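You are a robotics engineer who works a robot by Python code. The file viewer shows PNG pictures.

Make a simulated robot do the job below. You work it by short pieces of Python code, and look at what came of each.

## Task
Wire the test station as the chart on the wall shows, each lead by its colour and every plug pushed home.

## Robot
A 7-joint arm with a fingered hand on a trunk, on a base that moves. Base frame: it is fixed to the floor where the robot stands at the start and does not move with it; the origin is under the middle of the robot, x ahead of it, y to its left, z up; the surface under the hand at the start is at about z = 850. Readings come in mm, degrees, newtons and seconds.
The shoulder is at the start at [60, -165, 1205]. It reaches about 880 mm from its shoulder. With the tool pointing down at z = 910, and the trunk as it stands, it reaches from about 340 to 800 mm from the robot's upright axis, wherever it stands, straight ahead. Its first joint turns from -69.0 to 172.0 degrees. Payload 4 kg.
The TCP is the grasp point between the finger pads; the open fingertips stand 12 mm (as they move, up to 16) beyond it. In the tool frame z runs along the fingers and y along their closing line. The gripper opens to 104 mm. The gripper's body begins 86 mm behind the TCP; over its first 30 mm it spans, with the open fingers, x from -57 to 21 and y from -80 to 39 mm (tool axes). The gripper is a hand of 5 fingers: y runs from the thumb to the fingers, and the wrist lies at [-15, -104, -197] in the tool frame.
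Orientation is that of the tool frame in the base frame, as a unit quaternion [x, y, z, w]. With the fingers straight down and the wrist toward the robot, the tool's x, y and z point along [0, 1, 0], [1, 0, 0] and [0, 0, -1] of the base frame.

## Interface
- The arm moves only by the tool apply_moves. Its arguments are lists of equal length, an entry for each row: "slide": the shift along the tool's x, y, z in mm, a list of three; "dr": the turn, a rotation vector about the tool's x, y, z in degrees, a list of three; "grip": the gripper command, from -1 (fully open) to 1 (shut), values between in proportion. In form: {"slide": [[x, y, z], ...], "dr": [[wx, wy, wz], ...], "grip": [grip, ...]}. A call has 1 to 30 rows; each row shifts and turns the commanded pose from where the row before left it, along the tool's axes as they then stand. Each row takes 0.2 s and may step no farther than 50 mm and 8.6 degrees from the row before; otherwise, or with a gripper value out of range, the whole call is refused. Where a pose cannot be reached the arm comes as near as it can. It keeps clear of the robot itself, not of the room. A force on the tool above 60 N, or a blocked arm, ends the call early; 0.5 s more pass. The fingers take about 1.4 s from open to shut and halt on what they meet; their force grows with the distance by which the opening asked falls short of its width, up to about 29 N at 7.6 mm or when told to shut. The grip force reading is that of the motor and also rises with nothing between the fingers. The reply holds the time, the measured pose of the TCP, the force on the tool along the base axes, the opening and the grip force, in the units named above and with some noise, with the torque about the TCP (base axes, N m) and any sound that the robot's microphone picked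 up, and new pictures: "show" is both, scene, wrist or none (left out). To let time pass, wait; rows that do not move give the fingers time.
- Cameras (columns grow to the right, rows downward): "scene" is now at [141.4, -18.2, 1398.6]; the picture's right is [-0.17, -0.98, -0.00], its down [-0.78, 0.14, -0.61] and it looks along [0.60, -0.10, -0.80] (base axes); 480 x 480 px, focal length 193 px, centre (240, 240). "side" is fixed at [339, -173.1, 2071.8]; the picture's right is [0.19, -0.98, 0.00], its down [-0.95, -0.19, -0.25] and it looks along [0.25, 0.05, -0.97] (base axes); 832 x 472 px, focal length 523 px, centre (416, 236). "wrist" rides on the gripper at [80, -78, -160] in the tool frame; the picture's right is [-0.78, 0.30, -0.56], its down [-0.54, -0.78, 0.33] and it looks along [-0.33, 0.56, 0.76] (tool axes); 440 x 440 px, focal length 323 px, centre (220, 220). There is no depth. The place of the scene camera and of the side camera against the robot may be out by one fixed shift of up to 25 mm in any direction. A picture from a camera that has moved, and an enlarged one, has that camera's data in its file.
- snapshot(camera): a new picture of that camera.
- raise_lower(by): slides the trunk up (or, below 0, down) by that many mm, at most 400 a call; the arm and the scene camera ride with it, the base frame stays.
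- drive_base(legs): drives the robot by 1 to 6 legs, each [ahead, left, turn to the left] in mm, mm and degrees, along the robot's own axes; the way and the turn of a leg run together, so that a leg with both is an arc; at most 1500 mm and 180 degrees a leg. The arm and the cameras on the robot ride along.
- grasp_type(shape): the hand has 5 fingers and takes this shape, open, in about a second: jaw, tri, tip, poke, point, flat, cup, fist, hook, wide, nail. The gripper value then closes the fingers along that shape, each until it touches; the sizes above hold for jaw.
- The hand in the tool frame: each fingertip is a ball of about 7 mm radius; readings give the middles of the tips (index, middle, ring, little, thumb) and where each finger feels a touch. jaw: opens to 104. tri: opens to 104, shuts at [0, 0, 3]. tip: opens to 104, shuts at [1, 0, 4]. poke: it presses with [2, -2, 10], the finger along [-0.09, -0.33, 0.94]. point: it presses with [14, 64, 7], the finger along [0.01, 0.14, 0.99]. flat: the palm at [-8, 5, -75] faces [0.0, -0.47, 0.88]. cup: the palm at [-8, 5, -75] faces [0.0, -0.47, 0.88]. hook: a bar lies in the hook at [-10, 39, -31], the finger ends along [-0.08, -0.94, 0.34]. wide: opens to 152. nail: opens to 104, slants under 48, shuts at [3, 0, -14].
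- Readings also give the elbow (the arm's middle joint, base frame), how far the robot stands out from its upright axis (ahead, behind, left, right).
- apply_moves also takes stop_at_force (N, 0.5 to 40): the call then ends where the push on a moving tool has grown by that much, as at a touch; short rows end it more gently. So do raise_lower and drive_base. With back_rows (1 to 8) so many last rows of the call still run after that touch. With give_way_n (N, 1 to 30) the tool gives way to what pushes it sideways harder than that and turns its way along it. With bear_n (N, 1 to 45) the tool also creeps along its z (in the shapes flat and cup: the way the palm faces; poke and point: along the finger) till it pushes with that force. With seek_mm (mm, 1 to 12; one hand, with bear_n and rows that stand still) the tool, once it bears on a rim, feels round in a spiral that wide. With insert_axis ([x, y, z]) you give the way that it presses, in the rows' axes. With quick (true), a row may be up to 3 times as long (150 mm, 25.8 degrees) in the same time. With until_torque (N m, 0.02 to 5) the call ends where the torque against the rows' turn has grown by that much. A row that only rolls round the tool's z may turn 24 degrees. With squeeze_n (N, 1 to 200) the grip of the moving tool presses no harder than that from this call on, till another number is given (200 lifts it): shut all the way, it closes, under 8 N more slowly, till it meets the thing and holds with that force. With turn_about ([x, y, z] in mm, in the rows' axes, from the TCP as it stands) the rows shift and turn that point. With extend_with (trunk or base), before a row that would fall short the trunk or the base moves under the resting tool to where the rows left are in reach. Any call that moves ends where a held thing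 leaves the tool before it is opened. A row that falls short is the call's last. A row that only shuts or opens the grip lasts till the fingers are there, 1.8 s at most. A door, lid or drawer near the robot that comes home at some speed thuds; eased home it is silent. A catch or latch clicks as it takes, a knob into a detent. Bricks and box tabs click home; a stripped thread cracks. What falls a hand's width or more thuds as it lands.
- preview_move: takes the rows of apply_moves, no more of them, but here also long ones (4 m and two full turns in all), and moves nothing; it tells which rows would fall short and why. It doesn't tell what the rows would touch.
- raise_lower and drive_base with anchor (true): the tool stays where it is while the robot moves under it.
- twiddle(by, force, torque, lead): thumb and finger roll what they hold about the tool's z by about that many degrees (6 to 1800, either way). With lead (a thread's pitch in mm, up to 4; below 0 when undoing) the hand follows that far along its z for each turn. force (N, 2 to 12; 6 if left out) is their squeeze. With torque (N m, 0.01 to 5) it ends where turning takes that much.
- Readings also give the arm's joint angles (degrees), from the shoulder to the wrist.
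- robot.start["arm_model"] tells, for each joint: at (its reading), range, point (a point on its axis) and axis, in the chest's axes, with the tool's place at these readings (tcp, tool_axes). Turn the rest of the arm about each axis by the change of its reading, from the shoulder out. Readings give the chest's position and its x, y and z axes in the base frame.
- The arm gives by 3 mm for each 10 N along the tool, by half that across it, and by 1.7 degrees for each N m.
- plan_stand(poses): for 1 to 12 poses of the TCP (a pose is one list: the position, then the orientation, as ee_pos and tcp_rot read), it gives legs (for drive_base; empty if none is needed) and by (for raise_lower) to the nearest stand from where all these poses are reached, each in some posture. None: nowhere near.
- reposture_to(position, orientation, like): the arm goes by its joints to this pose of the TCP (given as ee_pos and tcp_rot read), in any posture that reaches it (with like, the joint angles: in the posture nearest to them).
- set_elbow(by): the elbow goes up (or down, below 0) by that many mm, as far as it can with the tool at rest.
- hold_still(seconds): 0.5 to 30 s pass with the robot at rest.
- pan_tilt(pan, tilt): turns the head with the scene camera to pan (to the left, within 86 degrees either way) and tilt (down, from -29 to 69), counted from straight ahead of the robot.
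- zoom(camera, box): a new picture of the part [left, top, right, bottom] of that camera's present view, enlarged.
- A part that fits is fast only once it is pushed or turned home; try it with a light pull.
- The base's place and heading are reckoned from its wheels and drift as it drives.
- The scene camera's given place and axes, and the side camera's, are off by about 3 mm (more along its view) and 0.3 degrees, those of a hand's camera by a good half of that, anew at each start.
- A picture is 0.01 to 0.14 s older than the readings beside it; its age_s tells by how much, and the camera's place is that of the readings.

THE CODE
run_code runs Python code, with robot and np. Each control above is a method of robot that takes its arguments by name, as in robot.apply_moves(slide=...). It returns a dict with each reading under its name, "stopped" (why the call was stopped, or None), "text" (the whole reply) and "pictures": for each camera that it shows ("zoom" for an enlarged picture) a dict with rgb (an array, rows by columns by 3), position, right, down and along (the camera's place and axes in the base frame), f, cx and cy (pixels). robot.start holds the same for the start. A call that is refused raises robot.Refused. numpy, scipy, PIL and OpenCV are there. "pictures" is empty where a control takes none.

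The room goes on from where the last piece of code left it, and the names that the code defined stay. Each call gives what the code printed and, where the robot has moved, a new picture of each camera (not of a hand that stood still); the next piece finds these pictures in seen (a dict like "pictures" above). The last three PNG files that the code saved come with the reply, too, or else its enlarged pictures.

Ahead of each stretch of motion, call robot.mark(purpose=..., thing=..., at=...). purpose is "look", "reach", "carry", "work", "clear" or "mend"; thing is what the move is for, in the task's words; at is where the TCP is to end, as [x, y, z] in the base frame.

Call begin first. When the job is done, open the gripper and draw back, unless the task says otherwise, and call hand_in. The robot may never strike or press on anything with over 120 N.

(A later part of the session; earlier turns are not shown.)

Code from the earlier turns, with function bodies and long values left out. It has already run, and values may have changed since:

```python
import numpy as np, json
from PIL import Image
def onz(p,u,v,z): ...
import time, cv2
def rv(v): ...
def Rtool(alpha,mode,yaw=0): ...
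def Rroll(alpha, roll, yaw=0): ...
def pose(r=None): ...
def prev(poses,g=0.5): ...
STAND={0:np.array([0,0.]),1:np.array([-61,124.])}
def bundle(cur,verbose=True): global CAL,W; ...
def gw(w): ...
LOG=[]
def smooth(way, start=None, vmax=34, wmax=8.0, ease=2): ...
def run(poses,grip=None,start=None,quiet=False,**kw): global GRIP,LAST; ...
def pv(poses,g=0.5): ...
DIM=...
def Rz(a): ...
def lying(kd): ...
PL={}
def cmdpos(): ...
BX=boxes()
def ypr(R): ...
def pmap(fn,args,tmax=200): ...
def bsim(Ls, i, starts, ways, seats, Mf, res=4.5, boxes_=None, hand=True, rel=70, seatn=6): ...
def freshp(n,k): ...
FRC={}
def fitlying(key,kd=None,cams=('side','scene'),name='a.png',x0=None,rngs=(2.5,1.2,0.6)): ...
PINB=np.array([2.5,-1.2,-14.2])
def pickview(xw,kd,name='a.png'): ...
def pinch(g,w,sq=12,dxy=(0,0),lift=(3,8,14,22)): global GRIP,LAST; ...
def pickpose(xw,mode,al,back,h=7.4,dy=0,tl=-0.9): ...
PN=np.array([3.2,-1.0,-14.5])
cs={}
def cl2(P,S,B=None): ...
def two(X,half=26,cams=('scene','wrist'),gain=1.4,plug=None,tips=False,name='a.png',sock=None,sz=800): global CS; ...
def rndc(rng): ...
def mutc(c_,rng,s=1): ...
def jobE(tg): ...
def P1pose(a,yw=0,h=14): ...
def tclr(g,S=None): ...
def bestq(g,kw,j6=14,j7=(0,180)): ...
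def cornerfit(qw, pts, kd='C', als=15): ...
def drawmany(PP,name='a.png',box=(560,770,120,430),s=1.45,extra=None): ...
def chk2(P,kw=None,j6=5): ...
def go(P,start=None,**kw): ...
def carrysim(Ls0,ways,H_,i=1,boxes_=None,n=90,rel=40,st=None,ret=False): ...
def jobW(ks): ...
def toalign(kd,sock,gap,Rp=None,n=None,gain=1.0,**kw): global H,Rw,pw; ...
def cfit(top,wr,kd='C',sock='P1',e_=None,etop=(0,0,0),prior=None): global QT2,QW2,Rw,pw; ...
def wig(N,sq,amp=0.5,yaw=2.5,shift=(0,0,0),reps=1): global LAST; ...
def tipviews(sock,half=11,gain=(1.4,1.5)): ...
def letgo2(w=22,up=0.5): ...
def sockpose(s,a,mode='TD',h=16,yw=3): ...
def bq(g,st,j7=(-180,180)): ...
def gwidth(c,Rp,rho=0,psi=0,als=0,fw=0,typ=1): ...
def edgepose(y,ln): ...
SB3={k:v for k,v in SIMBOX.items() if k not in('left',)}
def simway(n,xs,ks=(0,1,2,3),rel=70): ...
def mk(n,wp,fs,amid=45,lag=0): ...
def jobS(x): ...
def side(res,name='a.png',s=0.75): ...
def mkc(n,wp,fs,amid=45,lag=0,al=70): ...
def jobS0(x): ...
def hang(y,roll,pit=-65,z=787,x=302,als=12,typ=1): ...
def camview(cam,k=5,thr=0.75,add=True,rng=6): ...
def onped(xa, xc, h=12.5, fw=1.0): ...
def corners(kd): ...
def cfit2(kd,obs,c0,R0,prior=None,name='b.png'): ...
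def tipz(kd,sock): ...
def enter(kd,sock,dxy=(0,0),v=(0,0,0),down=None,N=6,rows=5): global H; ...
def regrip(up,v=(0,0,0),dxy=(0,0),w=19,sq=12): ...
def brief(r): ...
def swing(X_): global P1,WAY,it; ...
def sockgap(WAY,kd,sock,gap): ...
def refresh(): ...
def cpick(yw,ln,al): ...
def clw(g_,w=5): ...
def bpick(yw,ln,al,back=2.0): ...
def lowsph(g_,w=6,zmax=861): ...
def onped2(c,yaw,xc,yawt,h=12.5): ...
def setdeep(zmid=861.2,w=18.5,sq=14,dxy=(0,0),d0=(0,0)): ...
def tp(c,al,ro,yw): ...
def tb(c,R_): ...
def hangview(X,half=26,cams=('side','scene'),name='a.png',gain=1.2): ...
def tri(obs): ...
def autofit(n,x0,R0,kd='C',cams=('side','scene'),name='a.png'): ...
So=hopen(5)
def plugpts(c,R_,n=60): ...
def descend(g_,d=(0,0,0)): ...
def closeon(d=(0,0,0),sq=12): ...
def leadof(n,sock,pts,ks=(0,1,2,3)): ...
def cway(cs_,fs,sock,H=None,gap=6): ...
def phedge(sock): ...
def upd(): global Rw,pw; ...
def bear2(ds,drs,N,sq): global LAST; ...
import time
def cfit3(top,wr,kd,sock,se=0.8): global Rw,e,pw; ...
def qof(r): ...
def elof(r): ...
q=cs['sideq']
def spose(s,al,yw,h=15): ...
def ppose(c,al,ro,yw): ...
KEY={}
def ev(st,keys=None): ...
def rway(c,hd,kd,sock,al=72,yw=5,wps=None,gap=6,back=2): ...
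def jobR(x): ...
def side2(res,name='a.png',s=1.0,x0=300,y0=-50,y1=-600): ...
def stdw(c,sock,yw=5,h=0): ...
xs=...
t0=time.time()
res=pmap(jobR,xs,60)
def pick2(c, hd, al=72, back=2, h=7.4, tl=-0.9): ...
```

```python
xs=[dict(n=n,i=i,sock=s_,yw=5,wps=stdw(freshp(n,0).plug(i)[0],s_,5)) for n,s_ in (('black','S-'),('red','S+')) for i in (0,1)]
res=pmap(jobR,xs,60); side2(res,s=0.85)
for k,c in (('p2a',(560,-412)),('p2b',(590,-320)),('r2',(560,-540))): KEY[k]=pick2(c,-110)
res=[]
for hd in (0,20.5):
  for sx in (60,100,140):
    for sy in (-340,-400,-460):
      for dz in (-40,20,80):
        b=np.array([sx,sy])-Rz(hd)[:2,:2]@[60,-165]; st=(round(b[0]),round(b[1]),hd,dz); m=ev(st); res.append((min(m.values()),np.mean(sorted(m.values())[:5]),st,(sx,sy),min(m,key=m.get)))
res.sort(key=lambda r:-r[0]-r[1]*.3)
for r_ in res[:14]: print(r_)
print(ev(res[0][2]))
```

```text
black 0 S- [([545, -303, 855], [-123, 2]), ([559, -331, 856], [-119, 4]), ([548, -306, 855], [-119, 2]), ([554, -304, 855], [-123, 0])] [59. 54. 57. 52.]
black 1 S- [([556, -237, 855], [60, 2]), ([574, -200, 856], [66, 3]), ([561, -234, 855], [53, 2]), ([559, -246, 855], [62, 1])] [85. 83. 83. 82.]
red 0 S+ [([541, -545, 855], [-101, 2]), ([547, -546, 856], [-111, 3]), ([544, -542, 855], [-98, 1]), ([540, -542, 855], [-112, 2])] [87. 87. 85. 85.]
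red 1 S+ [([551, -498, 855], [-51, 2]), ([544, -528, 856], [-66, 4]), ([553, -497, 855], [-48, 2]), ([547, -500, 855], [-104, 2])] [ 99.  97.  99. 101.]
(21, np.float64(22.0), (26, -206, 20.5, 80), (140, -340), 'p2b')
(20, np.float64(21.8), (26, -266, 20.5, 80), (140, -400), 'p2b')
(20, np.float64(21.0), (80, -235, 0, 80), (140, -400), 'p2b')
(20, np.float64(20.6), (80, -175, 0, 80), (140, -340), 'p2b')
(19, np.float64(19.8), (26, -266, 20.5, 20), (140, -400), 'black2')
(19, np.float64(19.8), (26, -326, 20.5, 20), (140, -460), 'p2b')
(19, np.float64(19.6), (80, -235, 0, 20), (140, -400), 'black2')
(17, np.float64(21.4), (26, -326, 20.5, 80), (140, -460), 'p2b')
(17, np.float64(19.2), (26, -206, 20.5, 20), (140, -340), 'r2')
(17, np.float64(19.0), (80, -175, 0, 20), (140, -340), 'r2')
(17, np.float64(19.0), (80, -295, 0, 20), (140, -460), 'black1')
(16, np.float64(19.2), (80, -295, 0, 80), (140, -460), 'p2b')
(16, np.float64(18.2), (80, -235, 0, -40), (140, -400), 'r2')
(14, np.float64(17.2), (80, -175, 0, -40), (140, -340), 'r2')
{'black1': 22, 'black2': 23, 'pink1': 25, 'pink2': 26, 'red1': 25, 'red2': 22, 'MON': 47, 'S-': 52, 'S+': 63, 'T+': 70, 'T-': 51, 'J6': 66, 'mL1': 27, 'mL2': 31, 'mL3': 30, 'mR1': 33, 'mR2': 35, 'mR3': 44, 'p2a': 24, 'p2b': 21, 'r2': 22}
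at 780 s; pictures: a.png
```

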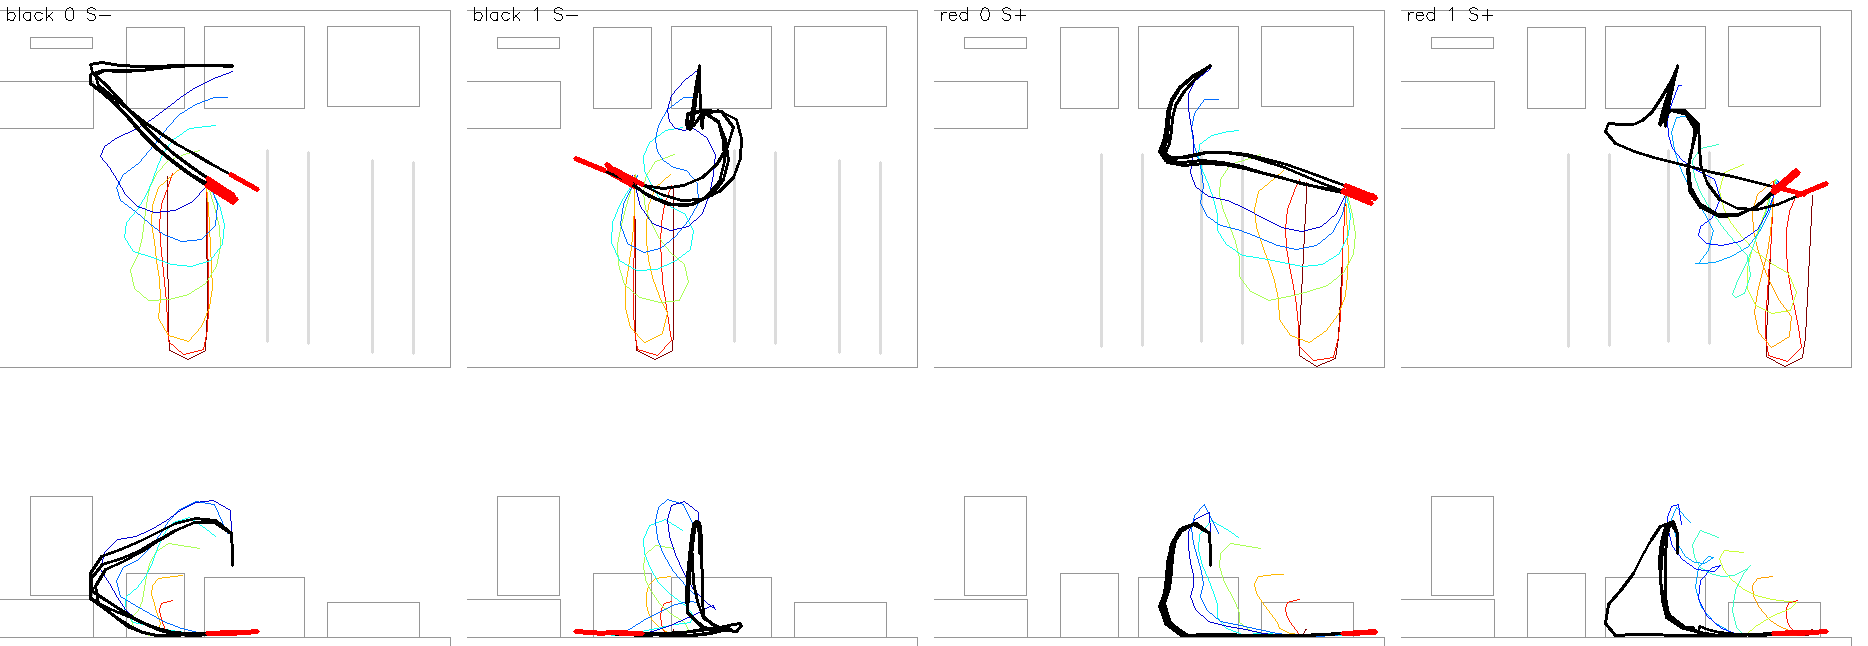

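```python
stn=(10,-250,20.5,60); print(ev(stn))
sh=np.array([-158.1-stn[0],88.3-stn[1],-100.0]); S_=lambda P:[(p+sh,R) for p,R in P]
c=np.r_[PL['pink1'][:2],854]; g,H_,way,seat=rway(c,PL['pink1'][2],'J','MON',72,5,stdw(c,'MON',5))
p,R=pose(); pre=(g[0]+[-10,0,130],g[1])
app=[(p+[-120,30,-20],Rroll(30,-135,0)),(np.array([420,-50,950.]),Rroll(50,170,0))]+S_([pre])
print(pv(smooth(app)))
def pvl(P,g=0.5): return prev(P,g)['text'][:400]
A=app+S_([g]+way+[seat]); print(len(A),pvl(A))
g2=pick2((560,-412),-110); j6=spose('J6',18,36)
B=A+S_([ppose((600,-260,1000),25,-100,0),ppose((560,-380,980),60,-150,0),(g2[0]+[0,0,60],g2[1]),g2,(g2[0]+[0,0,30],g2[1]),ppose((580,-330,980),45,-140,10),ppose((660,-190,1070),22,-100,30),j6]); print(len(B),pvl(B))
```

```text
{'black1': 22, 'black2': 22, 'pink1': 23, 'pink2': 24, 'red1': 27, 'red2': 26, 'MON': 41, 'S-': 51, 'S+': 60, 'T+': 65, 'T-': 59, 'J6': 69, 'mL1': 27, 'mL2': 36, 'mL3': 32, 'mR1': 28, 'mR2': 35, 'mR3': 41, 'p2a': 22, 'p2b': 18, 'r2': 20}
every row is in reach
11 every row is in reach
fingertips at the last pose, as now bent (base frame): [[515.0, 122.0, 837.0], [487.0, 97.0, 860.0], [484.0, 94.0, 877.0], [482.0, 93.0, 890.0], [516.0, 86.0, 839.0]]
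19 every row is in reach
fingertips at the last pose, as now bent (base frame): [[543.0, 203.0, 928.0], [532.0, 167.0, 951.0], [531.0, 164.0, 968.0], [530.0, 161.0, 981.0], [563.0, 173.0, 930.0]]
at 780 s; pictures: scene, wrist, side
```

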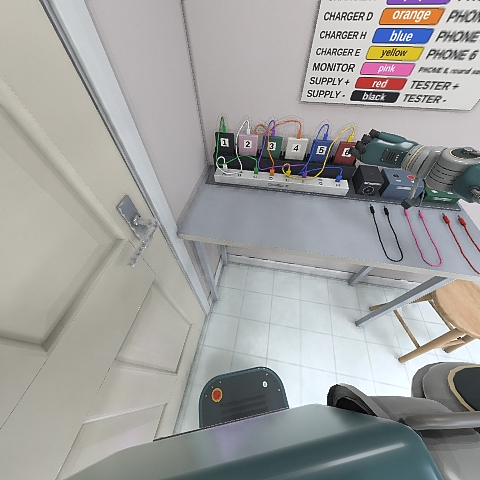

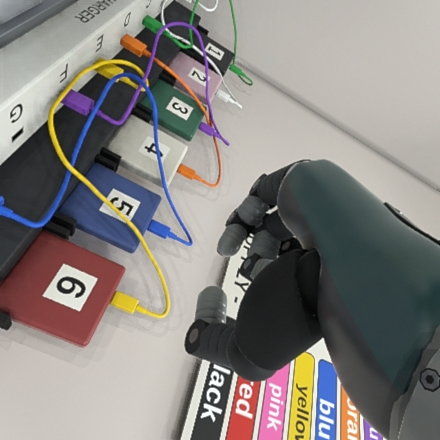

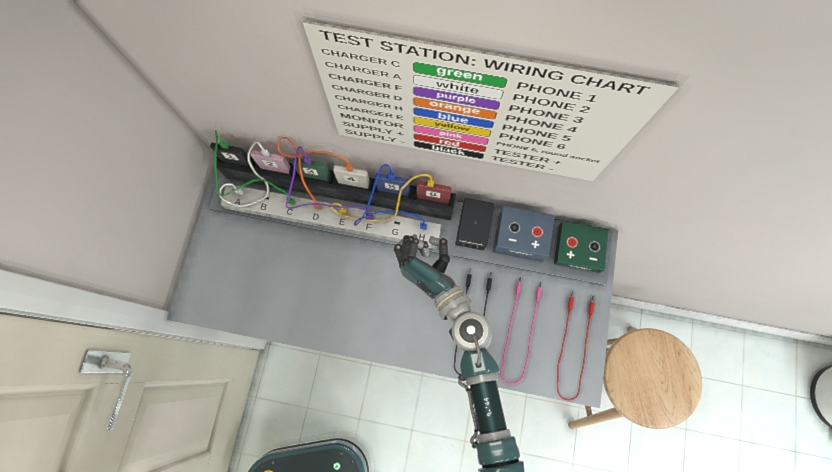

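```python
for k in ('black2','pink2','red1','red2'): PL[k]=fitlying(k,'J' if k[:4]=='pink' else 'B',cams=('side',),name=None)
PL['pink1']=fitlying('pink1','J',cams=('side',),name='b.png')
Wold={k:v.copy() for k,v in W.items()}
robot.mark(purpose='reach',thing='pink lead, first plug',at=g[0].tolist())
r=robot.raise_lower(by=100); LAST=r; LOG.append(r); brief(r)
p,R=pose(); sh0=sh*[1,1,0]; pre=(g[0]+[-15,0,150],g[1])
P=smooth([(p+[-110,30,-40],Rroll(30,-135,0)),(np.array([425,-50,1055.]),Rroll(50,170,0)),(pre[0]+sh0,pre[1])]); print(len(P),cl2(P,So,SB3))
r=go(P); print(LAST['text'])
```

```text
black2 [ 564.42 -294.03    0.23] was [ 562.95 -295.65   -0.18] fit 0.85
pink2 [ 567.36 -410.77   -2.14] was [ 565.82 -412.36   -2.83] fit 0.86
red1 [ 557.68 -486.86   -2.18] was [ 555.87 -488.64   -3.  ] fit 0.9
red2 [ 555.85 -535.08   -2.17] was [ 553.99 -536.9    -2.89] fit 0.91
pink1 [ 569.18 -362.68   -2.05] was [ 568.02 -364.29   -2.62] fit 0.89
t 781.8 p [603.6, -129.6, 1158.8] F [0.5, 0.1, -0.1] T [0.02, 0.01, -0.01] w 21.7 ff 0.0 q [45, 84, -50, 87, -11, 21, 12] el [115, -344, 1246]
   tips [3.2, 17.9, -12.5] [2.1, -18.2, -15.2]
26 {}
t 787.2 p [382.7, -29.5, 994.4] F [-0.2, -0.3, -0.6] T [0.02, -0.02, 0.0] w 21.7 ff 0.0 q [92, 54, -109, 115, -116, 111, 1] el [251, -215, 1265]
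   > joints allow a turn about the tool's z of: [200.0, -80.0]
   tips [3.2, 17.9, -12.5] [2.1, -18.2, -15.2]
   err [-2.16 -2.09  1.26] [-0.36 -0.31  0.27]
clock: 787.2
ee_pos: [382.7, -29.5, 994.4]
tcp_rot: [0.987, -0.021, 0.159, 0.014]
ft_force: [-0.2, -0.3, -0.6]
ft_torque: [0.02, -0.02, 0.0]
gripper_width: 21.7
finger_force: 0.0
shape: nail
fingertips: [[3.2, 17.9, -12.5], [-8.8, -3.3, -47.1], [-25.7, -6.5, -56.6], [-36.1, -7.7, -62.3], [2.1, -18.2, -15.2]]
joint angles: [91.7, 54.1, -108.9, 115.4, -115.7, 111.3, 0.6]
elbow: [250.7, -215.2, 1265.4]
joints allow a turn about the tool's z of: [200.0, -80.0]
trunk travel left (down, up): [-762.0, 148.0]
robot x, y, heading: [-158.1, 88.3, 20.5]
stands out: [490.0, 240.0, 240.0, 506.0]
chest position: [-153.4, 85.8, 1268.2]
chest axes: [[0.9367, 0.3502, -0.0024], [-0.3502, 0.9367, 0.0029], [0.0032, -0.0019, 1.0]]
head pan, tilt: [-10.0, 52.6]
at 787 s; pictures: scene, wrist, side, b.png
```

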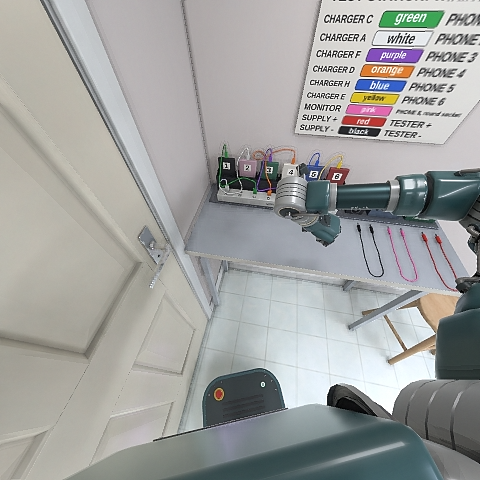

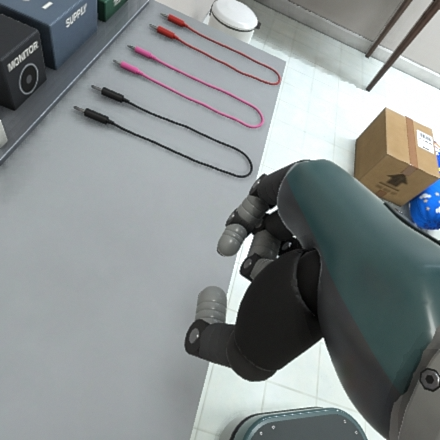

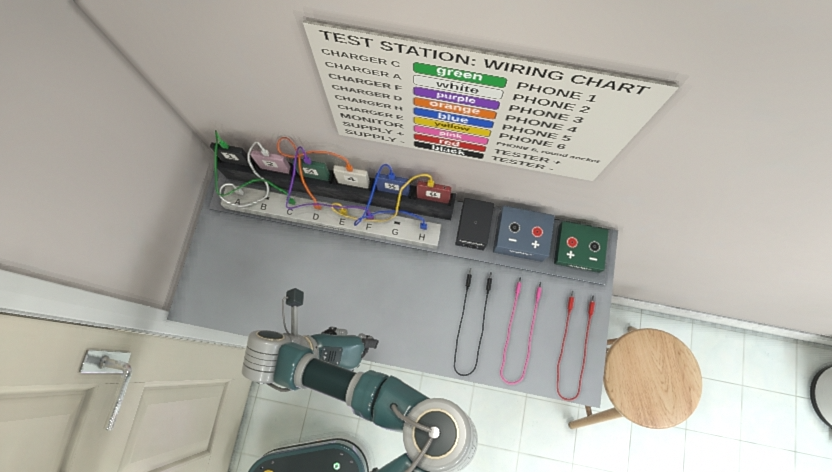

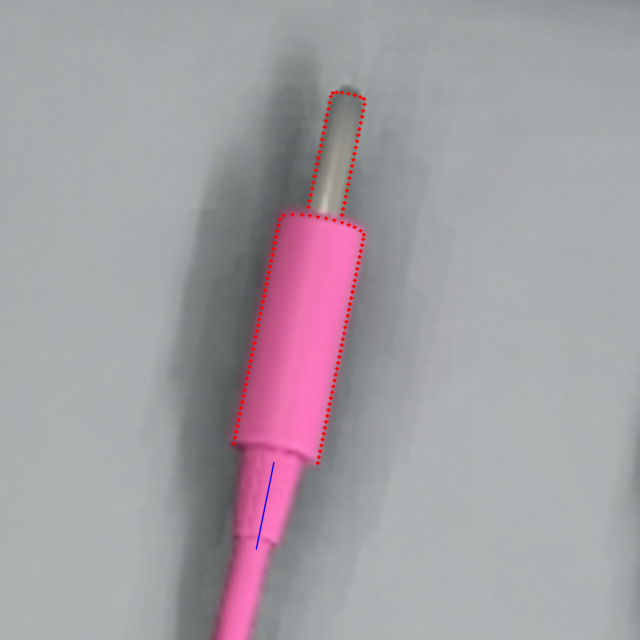

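```python
w_=seen['wrist']
for uv in [(355,172),(400,206),(438,185),(415,215),(366,55),(368,90)]: print(uv,onz(w_,*uv,0).round(),onz(w_,*uv,120).round())
for uv in [(235,432),(290,410),(345,412),(368,438)]: print('base',uv,onz(w_,*uv,250).round())
s_=seen['side']; print('stool leg',onz(s_,570,426,0).round(),'seat',onz(s_,608,378,480).round())
```

```text
(355, 172) [ -408. -1425.     0.] [ -323. -1274.   120.]
(400, 206) [ -701. -1309.     0.] [ -586. -1169.   120.]
(438, 185) [-1006. -1633.     0.] [ -860. -1460.   120.]
(415, 215) [ -798. -1289.     0.] [ -674. -1151.   120.]
(366, 55) [ -494. -2864.     0.] [ -401. -2565.   120.]
(368, 90) [ -506. -2350.     0.] [ -412. -2103.   120.]
base (235, 432) [ 97.   1. 250.]
base (290, 410) [-44. -87. 250.]
base (345, 412) [-212. -128.  250.]
base (368, 438) [-286.  -83.  250.]
stool leg [ 258. -776.    0.] seat [ 431. -730.  480.]
at 787 s; pictures: none, as the robot has not moved
```

```python
d=Rz(20.5)[:2,:2].T@np.array([10+158.1,-250-88.3]); print(d)
r=robot.drive_base(legs=[[float(d[0]),float(d[1]),0.0]]); LAST=r; LOG.append(r); print(r['text'])
b=LAST['robot x, y, heading']; STAND[3]=np.array(b[:2]); CUR=3; CAL['odo']=np.vstack([CAL['odo'],[0,0,0]]); CAL['sx']=np.vstack([CAL['sx'],[0,0]]); stc=(b[0],b[1],b[2],60)
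print(camview('scene',6,add=False,rng=10)); print(camview('wrist',4,0.8,add=False,rng=10))
```

```text
[  38.98 -375.75]
clock: 790.1
ee_pos: [555.3, -363.0, 994.5]
tcp_rot: [0.987, -0.02, 0.159, 0.012]
ft_force: [0.3, 0.2, 0.3]
ft_torque: [0.01, 0.0, -0.02]
gripper_width: 21.7
finger_force: 0.1
shape: nail
fingertips: [[3.2, 17.9, -12.5], [-8.8, -3.3, -47.1], [-25.7, -6.5, -56.6], [-36.1, -7.7, -62.3], [2.1, -18.2, -15.2]]
joint angles: [91.6, 53.8, -108.8, 115.4, -115.6, 111.4, 0.9]
elbow: [423.6, -549.7, 1268.4]
trunk travel left (down, up): [-763.0, 147.0]
robot x, y, heading: [12.4, -246.6, 20.7]
stands out: [491.0, 240.0, 240.0, 507.0]
chest position: [17.7, -252.1, 1269.0]
chest axes: [[0.9347, 0.3554, -0.0027], [-0.3554, 0.9347, 0.0045], [0.0042, -0.0032, 1.0]]
head pan, tilt: [-10.0, 52.6]
{'B': 0.68, 'G': 0.99, 'J6': 0.81, 'MON': 0.77, 'S-': 0.17, 'S+': 0.19, 'T+': 0.17, 'T-': 0.97}
['G', 'J6', 'MON', 'T-']
{'S+': 0.92, 'T+': 0.98, 'T-': 0.98}
['S+', 'T+', 'T-']
at 790 s; pictures: scene, wrist, side, 3025_zoom.png, 3027_zoom.png, 3029_zoom.png
```

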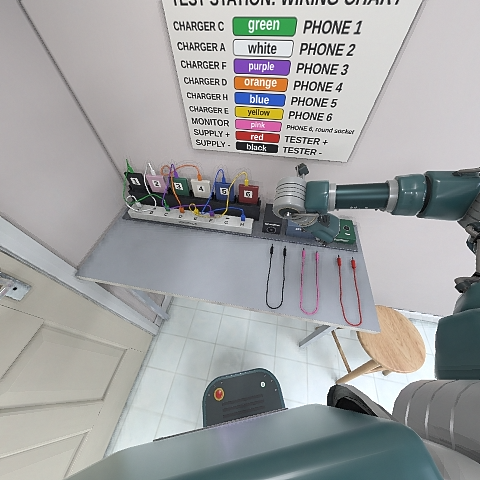

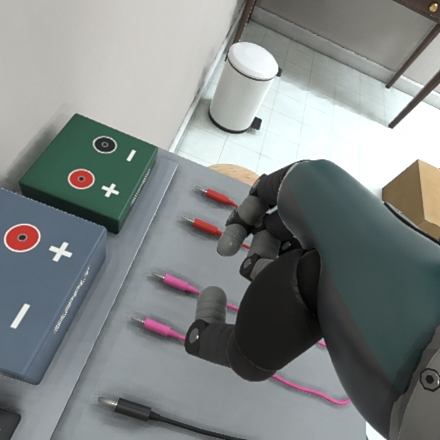

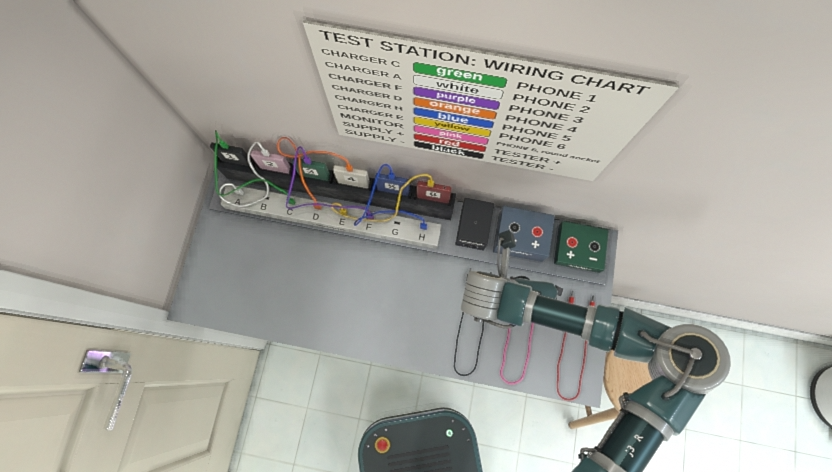

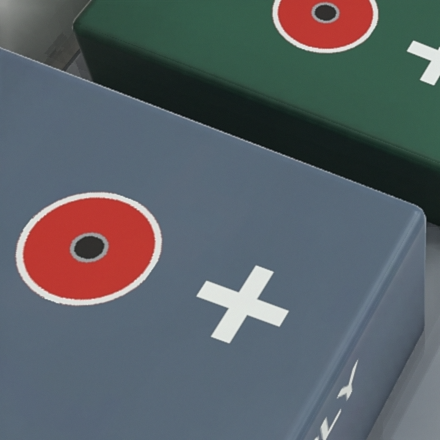

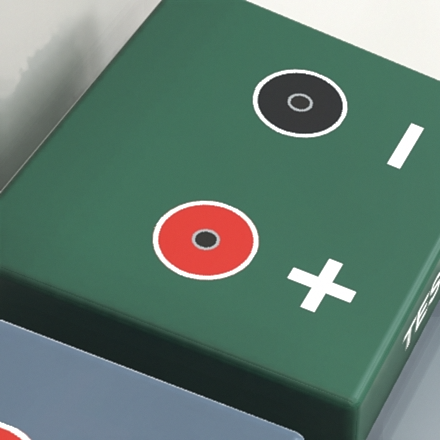

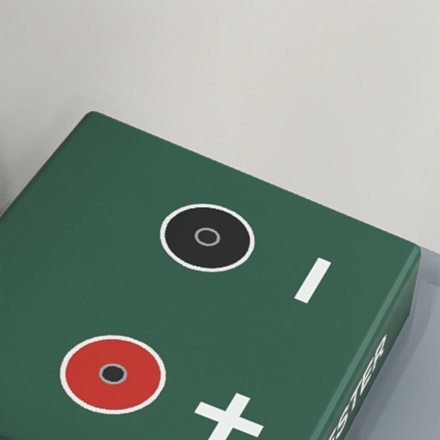

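```python
camview('scene',6,rng=10); camview('wrist',4,0.8,rng=10); t0=time.time(); bundle(3,verbose=True); print(time.time()-t0)
print({k:(W[k]-Wold[k]).round(1).tolist() for k in ('A','H','J6','MON','S-','S+','T+','T-')})
```

```text
{'B': 0.68, 'G': 0.99, 'J6': 0.81, 'MON': 0.77, 'S-': 0.17, 'S+': 0.19, 'T+': 0.17, 'T-': 0.97}
{'S+': 0.92, 'T+': 0.98, 'T-': 0.98}
cost 11.1 334
g [   0.21  657.11  327.3   894.66   63.08  719.17  337.3  1015.81   92.12 -115.3  -145.33  684.17 -228.4   925.64  691.16 -317.66  920.4   691.24 -457.84
  890.08   52.04]
sd [0.14 1.16 1.24 0.65 0.09 1.16 1.26 0.7  0.13 0.85 0.83 1.19 0.77 0.75 1.15 0.71 0.82 1.23 0.75 0.87 0.17]
sh [-5.72  9.13 -6.68]
side [ 2.06 -0.    0.48  0.09 -0.01 -0.07]
scene [-2.64  0.67 -1.06 -0.21 -0.3   0.24]
wrist [ 1.02  0.96 -5.28  0.03  0.04 -0.04]
odo [ 0.02  3.67  0.24 -0.13  3.56  0.22 -1.2   3.25  0.17  0.   -0.   -0.  ]
sx [ 0.    0.   -0.84 -0.59  0.51 -0.19 -0.65  1.55]
side {} [ 0.02 -0.    0.    0.01 -0.   -0.  ]
scene {} [-0.02 -0.   -0.01 -0.    0.    0.02]
wrist {} [-0.12  0.06  0.14 -0.07 -0.03 -0.05]
scene {} [ 0.    0.01 -0.01 -0.    0.01  0.02]
wrist {} [ 0.01 -0.02 -0.02  0.02  0.01  0.01]
wrist {} [ 0.15 -0.18  0.16  0.05  0.02 -0.02]
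wrist {} [-0.15  0.26 -0.27 -0.04 -0.04  0.  ]
wrist {} [ 0.11  0.02  0.04 -0.01  0.02  0.02]
scene {} [-0.01  0.   -0.   -0.   -0.   -0.  ]
wrist {} [-0.01  0.01 -0.   -0.   -0.   -0.  ]
wrist {} [ 0.01 -0.01 -0.03 -0.01  0.01  0.02]
scene {} [ 0.01 -0.01  0.01  0.01 -0.01 -0.  ]
scene {} [-0.02  0.01  0.01 -0.01 -0.02 -0.01]
wrist {} [ 0.04 -0.1  -0.08  0.08  0.01  0.02]
12.53994870185852
{'A': [-1.8, 5.5, -0.0], 'H': [-0.6, 5.6, -0.0], 'J6': [-0.5, 5.7, -0.1], 'MON': [-0.3, 5.7, -0.1], 'S-': [0.0, 5.7, -0.3], 'S+': [0.2, 5.7, -0.3], 'T+': [0.5, 5.8, -0.5], 'T-': [0.6, 5.8, -0.5]}
at 790 s; pictures: 3050_zoom.png, 3052_zoom.png, 3054_zoom.png
```

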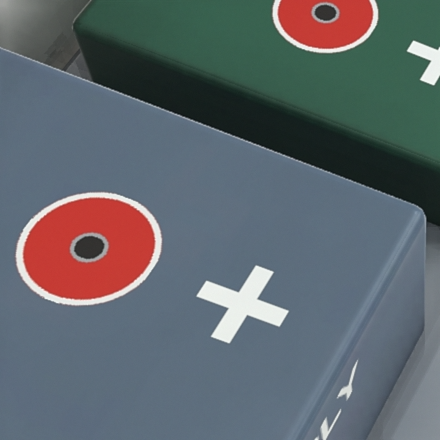

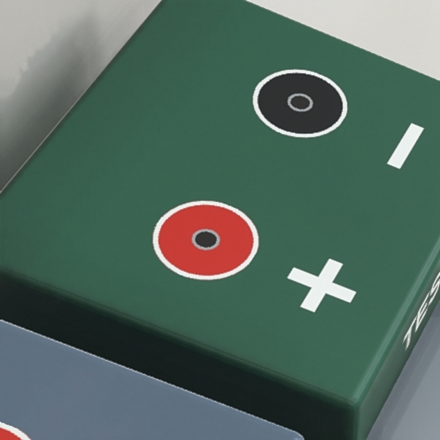

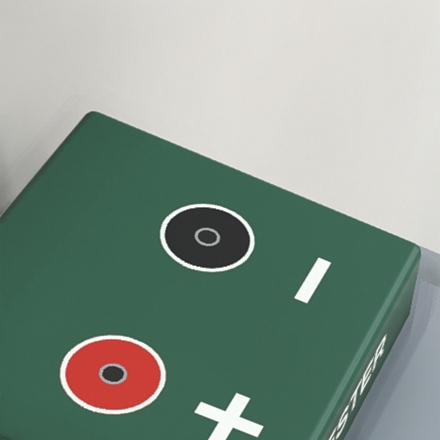

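```python
for k in ('black1','black2','pink1','pink2','red1','red2'): PL[k]=PL[k]+[0.2,5.3,0.17]
PL['black1']=PL['black1']+[1.5,1.6,.4]
for k in list(SB3): SB3[k]=(np.array(SB3[k][0])+[0,5.6,0],np.array(SB3[k][1])+[0,5.6,0])
FRC.clear()
for k in ('pink2','pink1'): x=fitlying(k,'J',cams=('scene','wrist'),name='b.png')
xw=(x+PL['pink1'])/2; g=pick2(xw,xw[2],72,2.5); print(g[0],cl2([g],So,SB3))
P=smooth([(g[0]+[-3,0,26],g[1])]); r=go(P); run([(g[0]+[-3,0,26],g[1])],grip=gw(20),quiet=True) if False else None
pickview(xw,'J')
```

```text
pink2 [ 567.99 -404.91   -2.98] was [ 567.56 -405.47   -1.97] fit 0.58
pink1 [ 569.93 -356.89   -2.33] was [ 569.38 -357.38   -1.88] fit 0.56
[ 569.1  -358.54  843.14] {'table': (-0.6, 0, [3, -19, -14])}
t 792.3 p [566.9, -358.8, 868.0] F [-0.7, 0.1, 0.4] T [0.01, 0.0, -0.01] w 21.7 ff 0.2 q [81, 46, -117, 102, -123, 97, 5] el [438, -512, 1221]
   > joints allow a turn about the tool's z of: [190.0, -60.0]
   tips [3.2, 17.9, -12.5] [2.1, -18.2, -15.2]
   err [ 0.8  -0.26 -1.14] [-0.15 -0.32 -0.09]
at 792 s; pictures: scene, wrist, side, b.png, a.png
```

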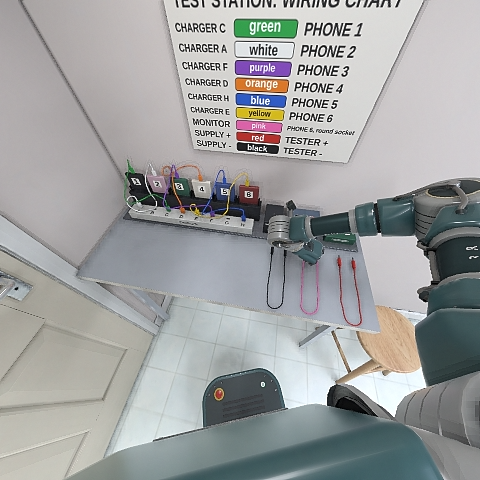

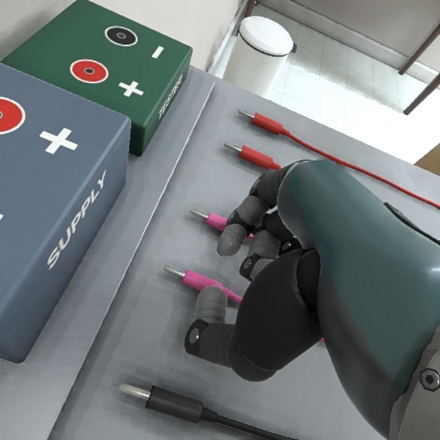

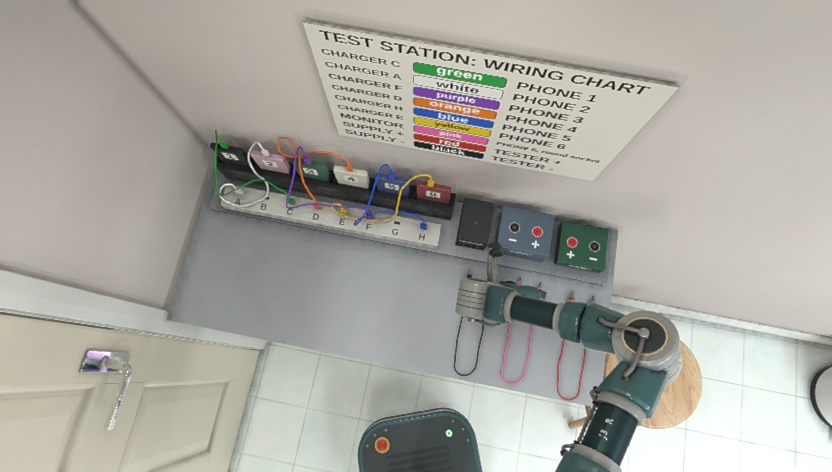

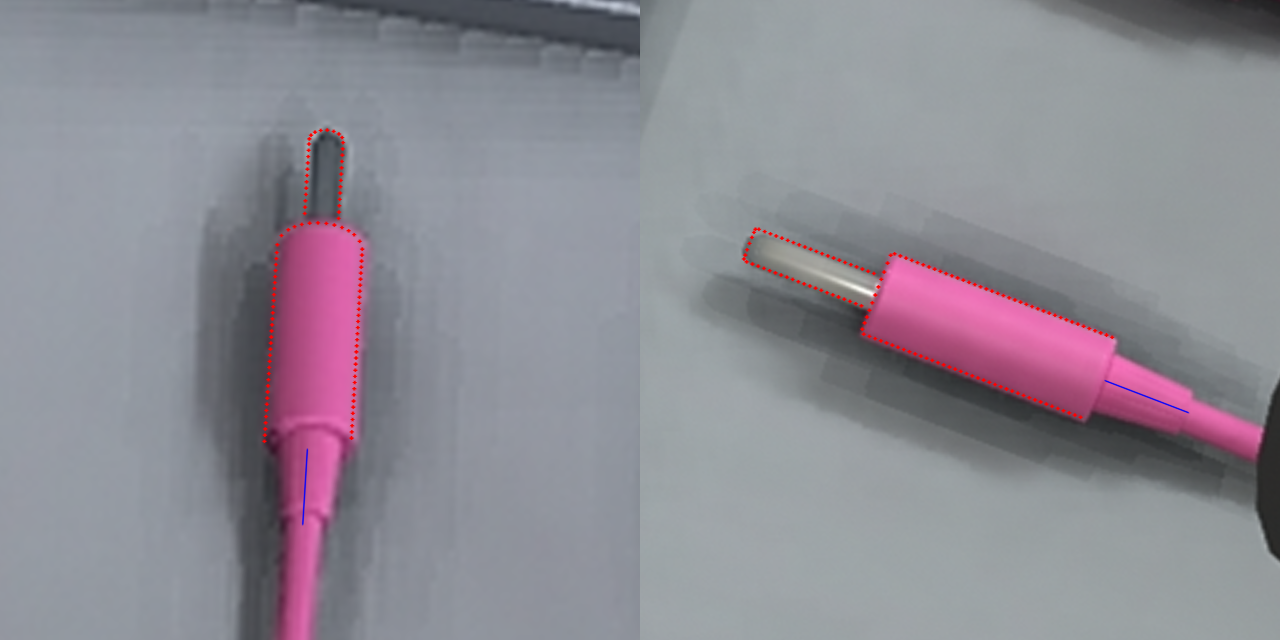

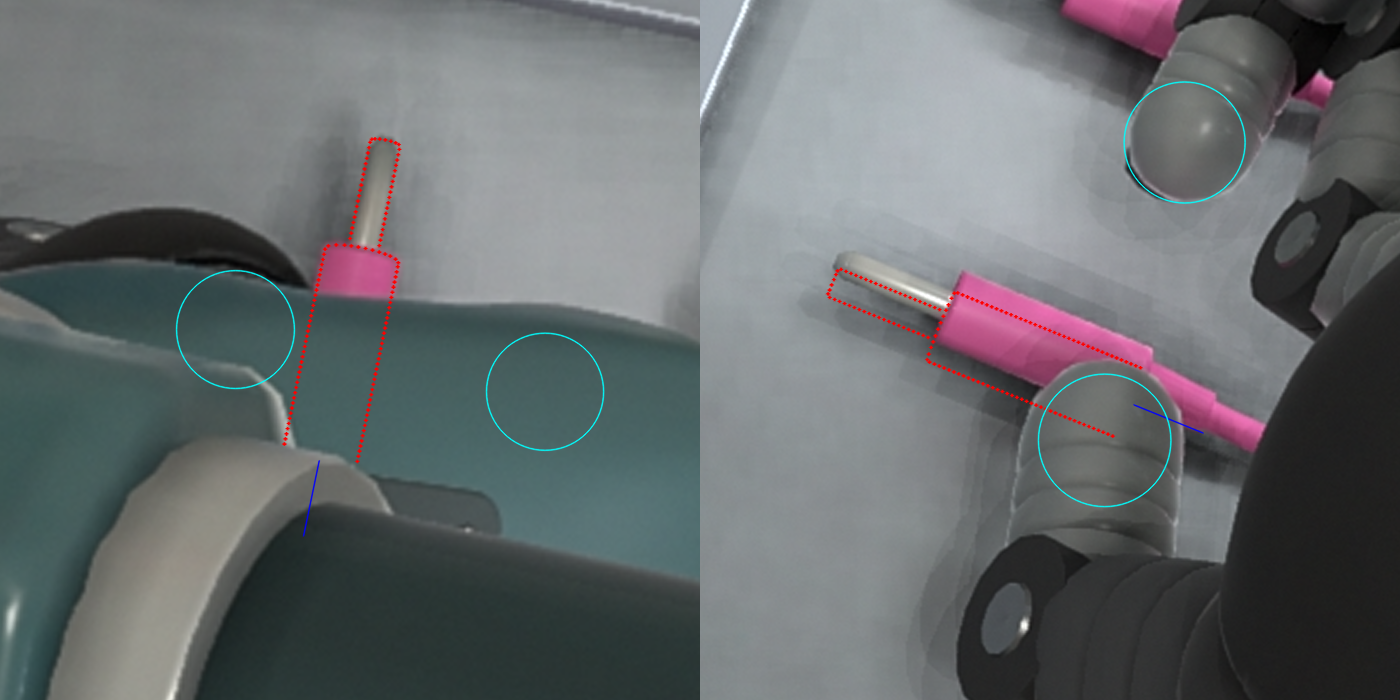

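```python
Ps=[robot.snapshot(camera='wrist')['pictures']['wrist']['position'] for i in range(6)]; print(np.array(Ps))
refresh(); print(pose()[0],cmdpos())
x=fitlying('pink1','J',cams=('wrist',),name='b.png',x0=xw+[0,-2,0]); x=fitlying('black2','B',cams=('wrist',),name='a.png',x0=PL['black2']+[0,-2,0])
```

```text
[[ 596.6 -280.1 1043.5]
 [ 596.6 -280.1 1043.5]
 [ 596.6 -280.1 1043.5]
 [ 596.6 -280.1 1043.5]
 [ 596.6 -280.1 1043.5]
 [ 596.6 -280.1 1043.5]]
pose moved [ 0.6 -1.2 -0.2]
[ 567.47 -359.97  867.84] [ 566.58 -359.19  867.6 ]
pink1 [ 569.43 -360.     -1.71] was [ 569.65 -359.13   -2.1 ] fit 0.87
black2 [ 563.7  -290.96    0.39] was [ 564.62 -290.73    0.4 ] fit 0.96
at 792 s; pictures: scene, wrist, side, b.png, a.png
```

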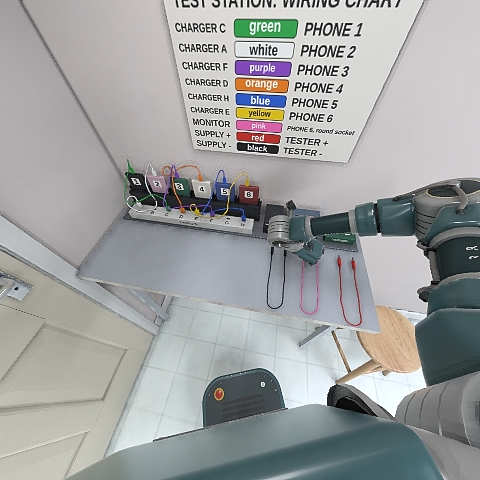

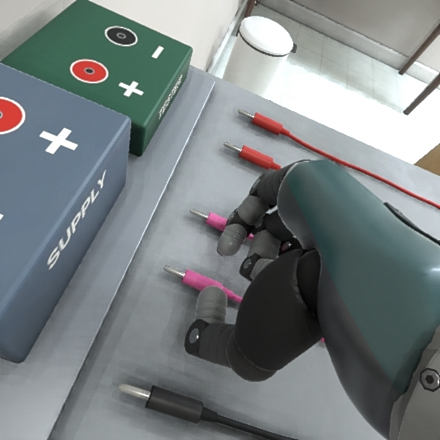

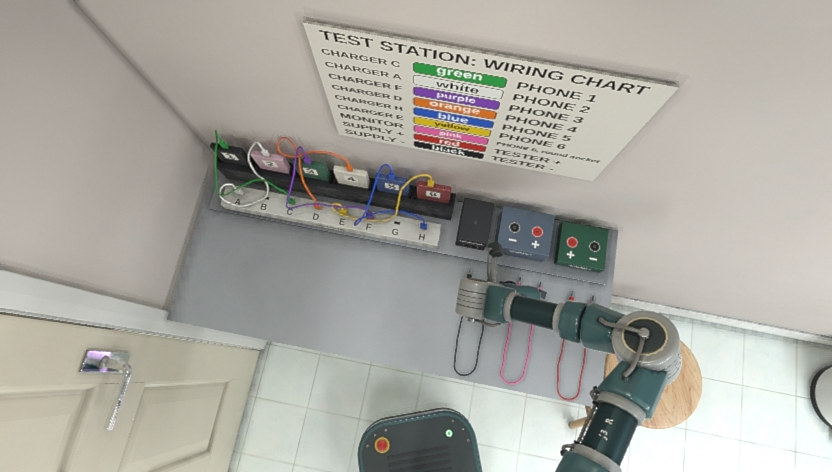

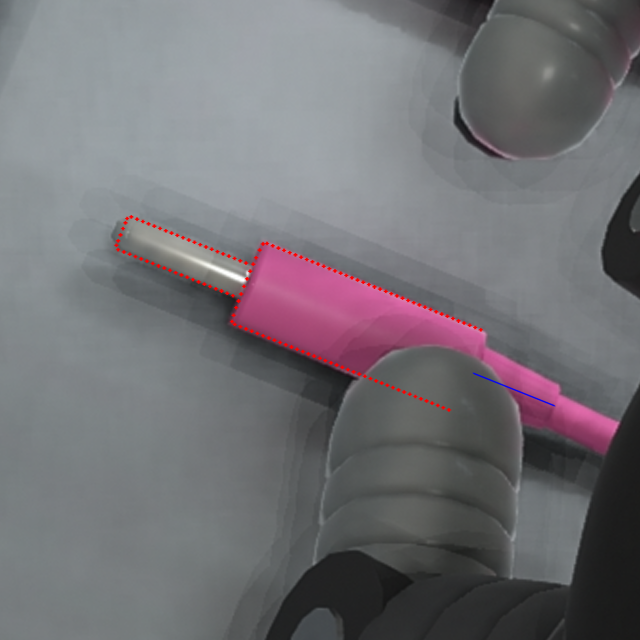

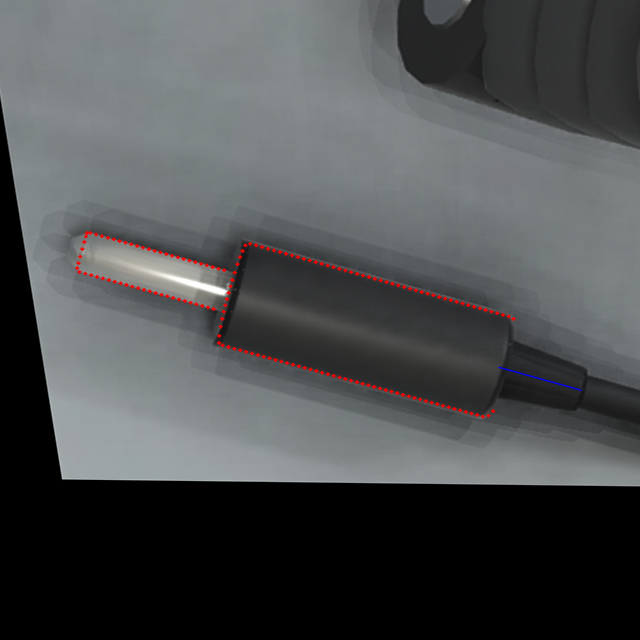

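```python
xw=np.array([569.4,-359.9,-1.9]); g=pick2(xw,xw[2],72,2.5)
pinch(g,19,sq=6,lift=None); print(pose()[0]+pose()[1]@PN)
pw,Rw=lying('J')(xw); two(pw,26,cams=('scene','wrist'),plug=('J',pw,Rw),tips=True)
```

```text
t 794.5 p [568.4, -360.6, 843.5] F [0.6, -0.7, -0.4] T [-0.01, -0.01, 0.02] w 19.5 ff 0.0 q [78, 45, -118, 99, -125, 94, 5] el [436, -503, 1211]
   > joints allow a turn about the tool's z of: [190.0, -60.0]
   > stopped in row 8: the force on the tool changed by as much as was asked; the commanded pose now lies on the row's line, as far along as the tool got
   tips [3.5, 17.3, -14.4] [1.7, -16.4, -14.1]
   err [-0.46  0.71  2.86] [0.01 0.15 0.19]
t 796.0 p [568.6, -360.7, 842.8] F [0.2, 0.2, 2.8] T [0.01, 0.0, 0.0] w 6.5 ff 6.3 q [78, 45, -118, 99, -125, 94, 5] el [437, -508, 1210]
   > mean force: [-0.13, 0.44, 2.71]
   > touch: [[2.9, 3.4, -13.2], -, -, -, [0.1, -11.8, -9.5]]
   > joints allow a turn about the tool's z of: [190.0, -60.0]
   tips [4.5, 7.8, -14.3] [3.6, -12.5, -16.6]
[ 567.25 -359.43  857.57]
at 796 s; pictures: scene, wrist, side, a.png
```

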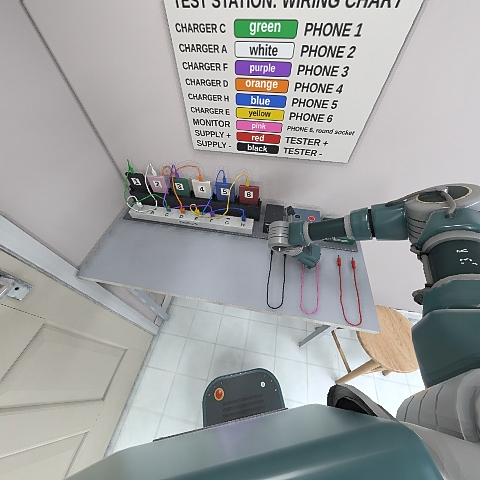

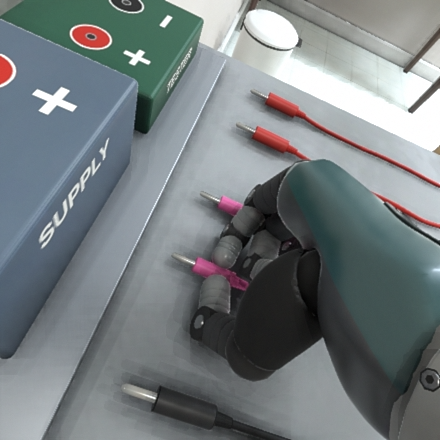

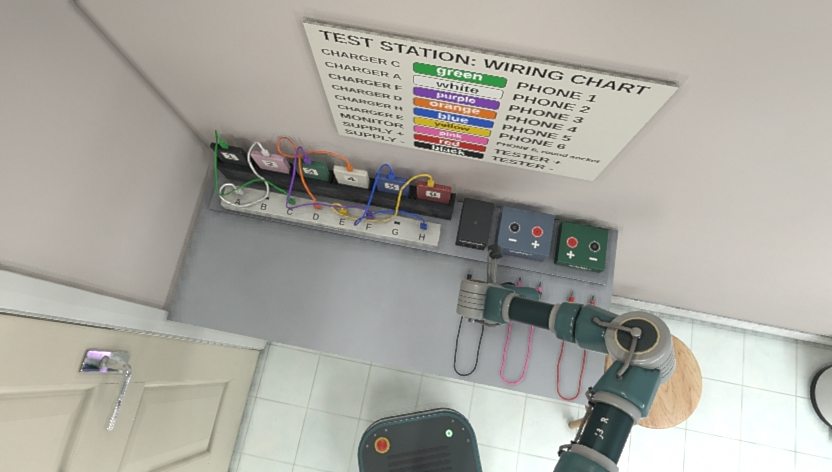

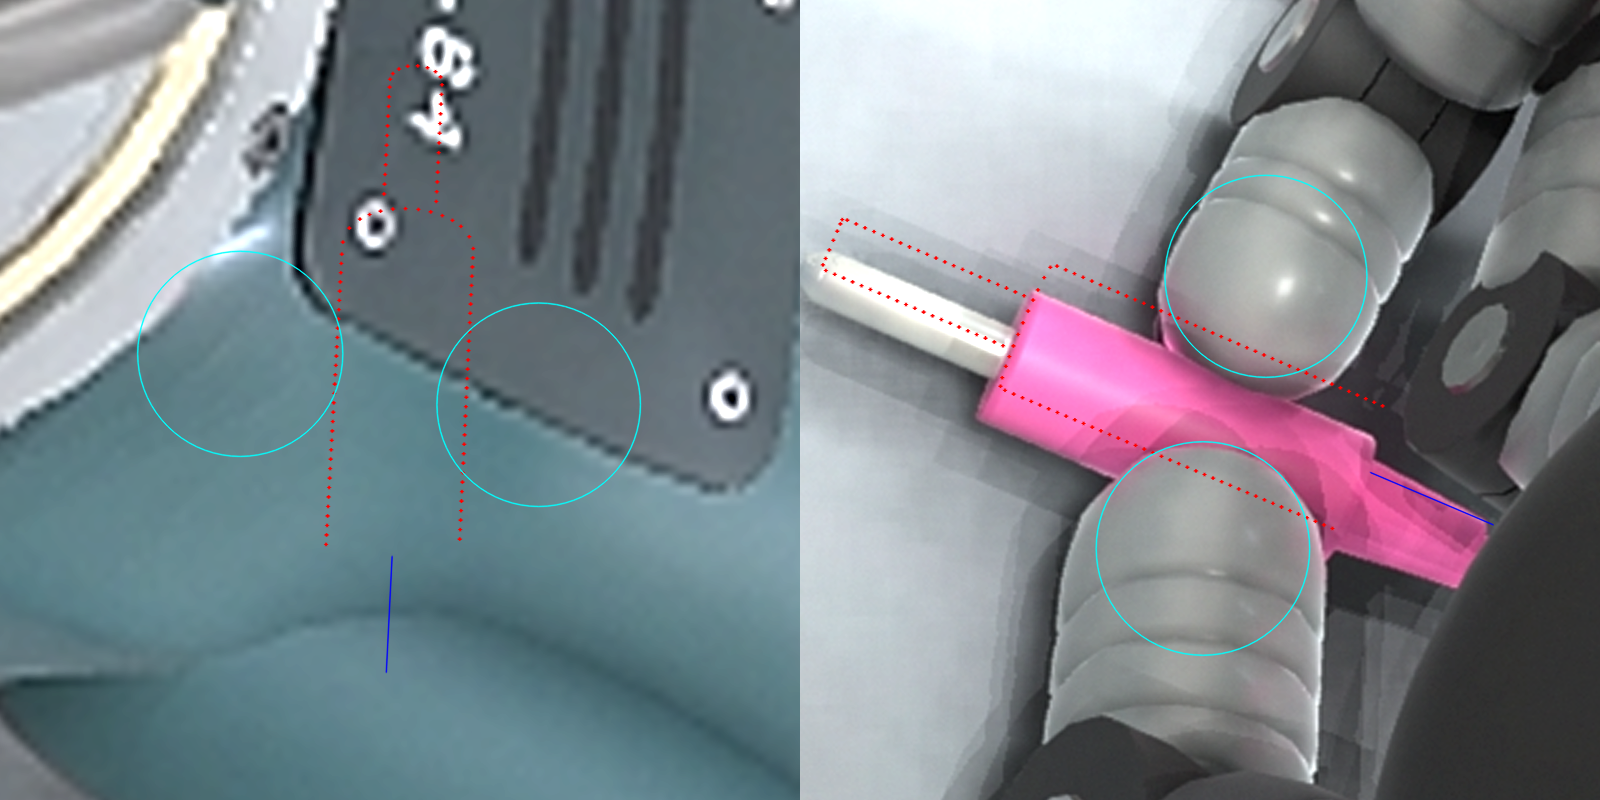

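```python
robot.mark(purpose='carry',thing='pink lead, first plug to the monitor',at=spose('MON',18,5,35)[0].tolist())
p,R=pose(); pc=cmdpos(); run([(pc+[0,0,h],R) for h in (0,3,9,17,25)],start=(pc,R),squeeze_n=9)
pw=pw+[0,2,0]+pose()[0]-p; two(pw,26,cams=('side','wrist'),plug=('J',pw,Rw),tips=True)
```

```text
t 797.6 p [569.3, -360.7, 865.3] F [-0.4, -0.1, -0.9] T [-0.01, -0.01, 0.02] w 3.8 ff 4.4 q [80, 47, -117, 102, -124, 96, 4] el [439, -515, 1223]
   > touch: [[2.6, 1.8, -12.3], -, -, -, [2.6, -5.4, -12.3]]
   > joints allow a turn about the tool's z of: [190.0, -60.0]
   tips [3.9, 7.2, -14.1] [2.7, -11.5, -16.9]
   err [ 1.18  0.32 -0.74] [0. 0. 0.]
at 798 s; pictures: scene, wrist, side, a.png
```

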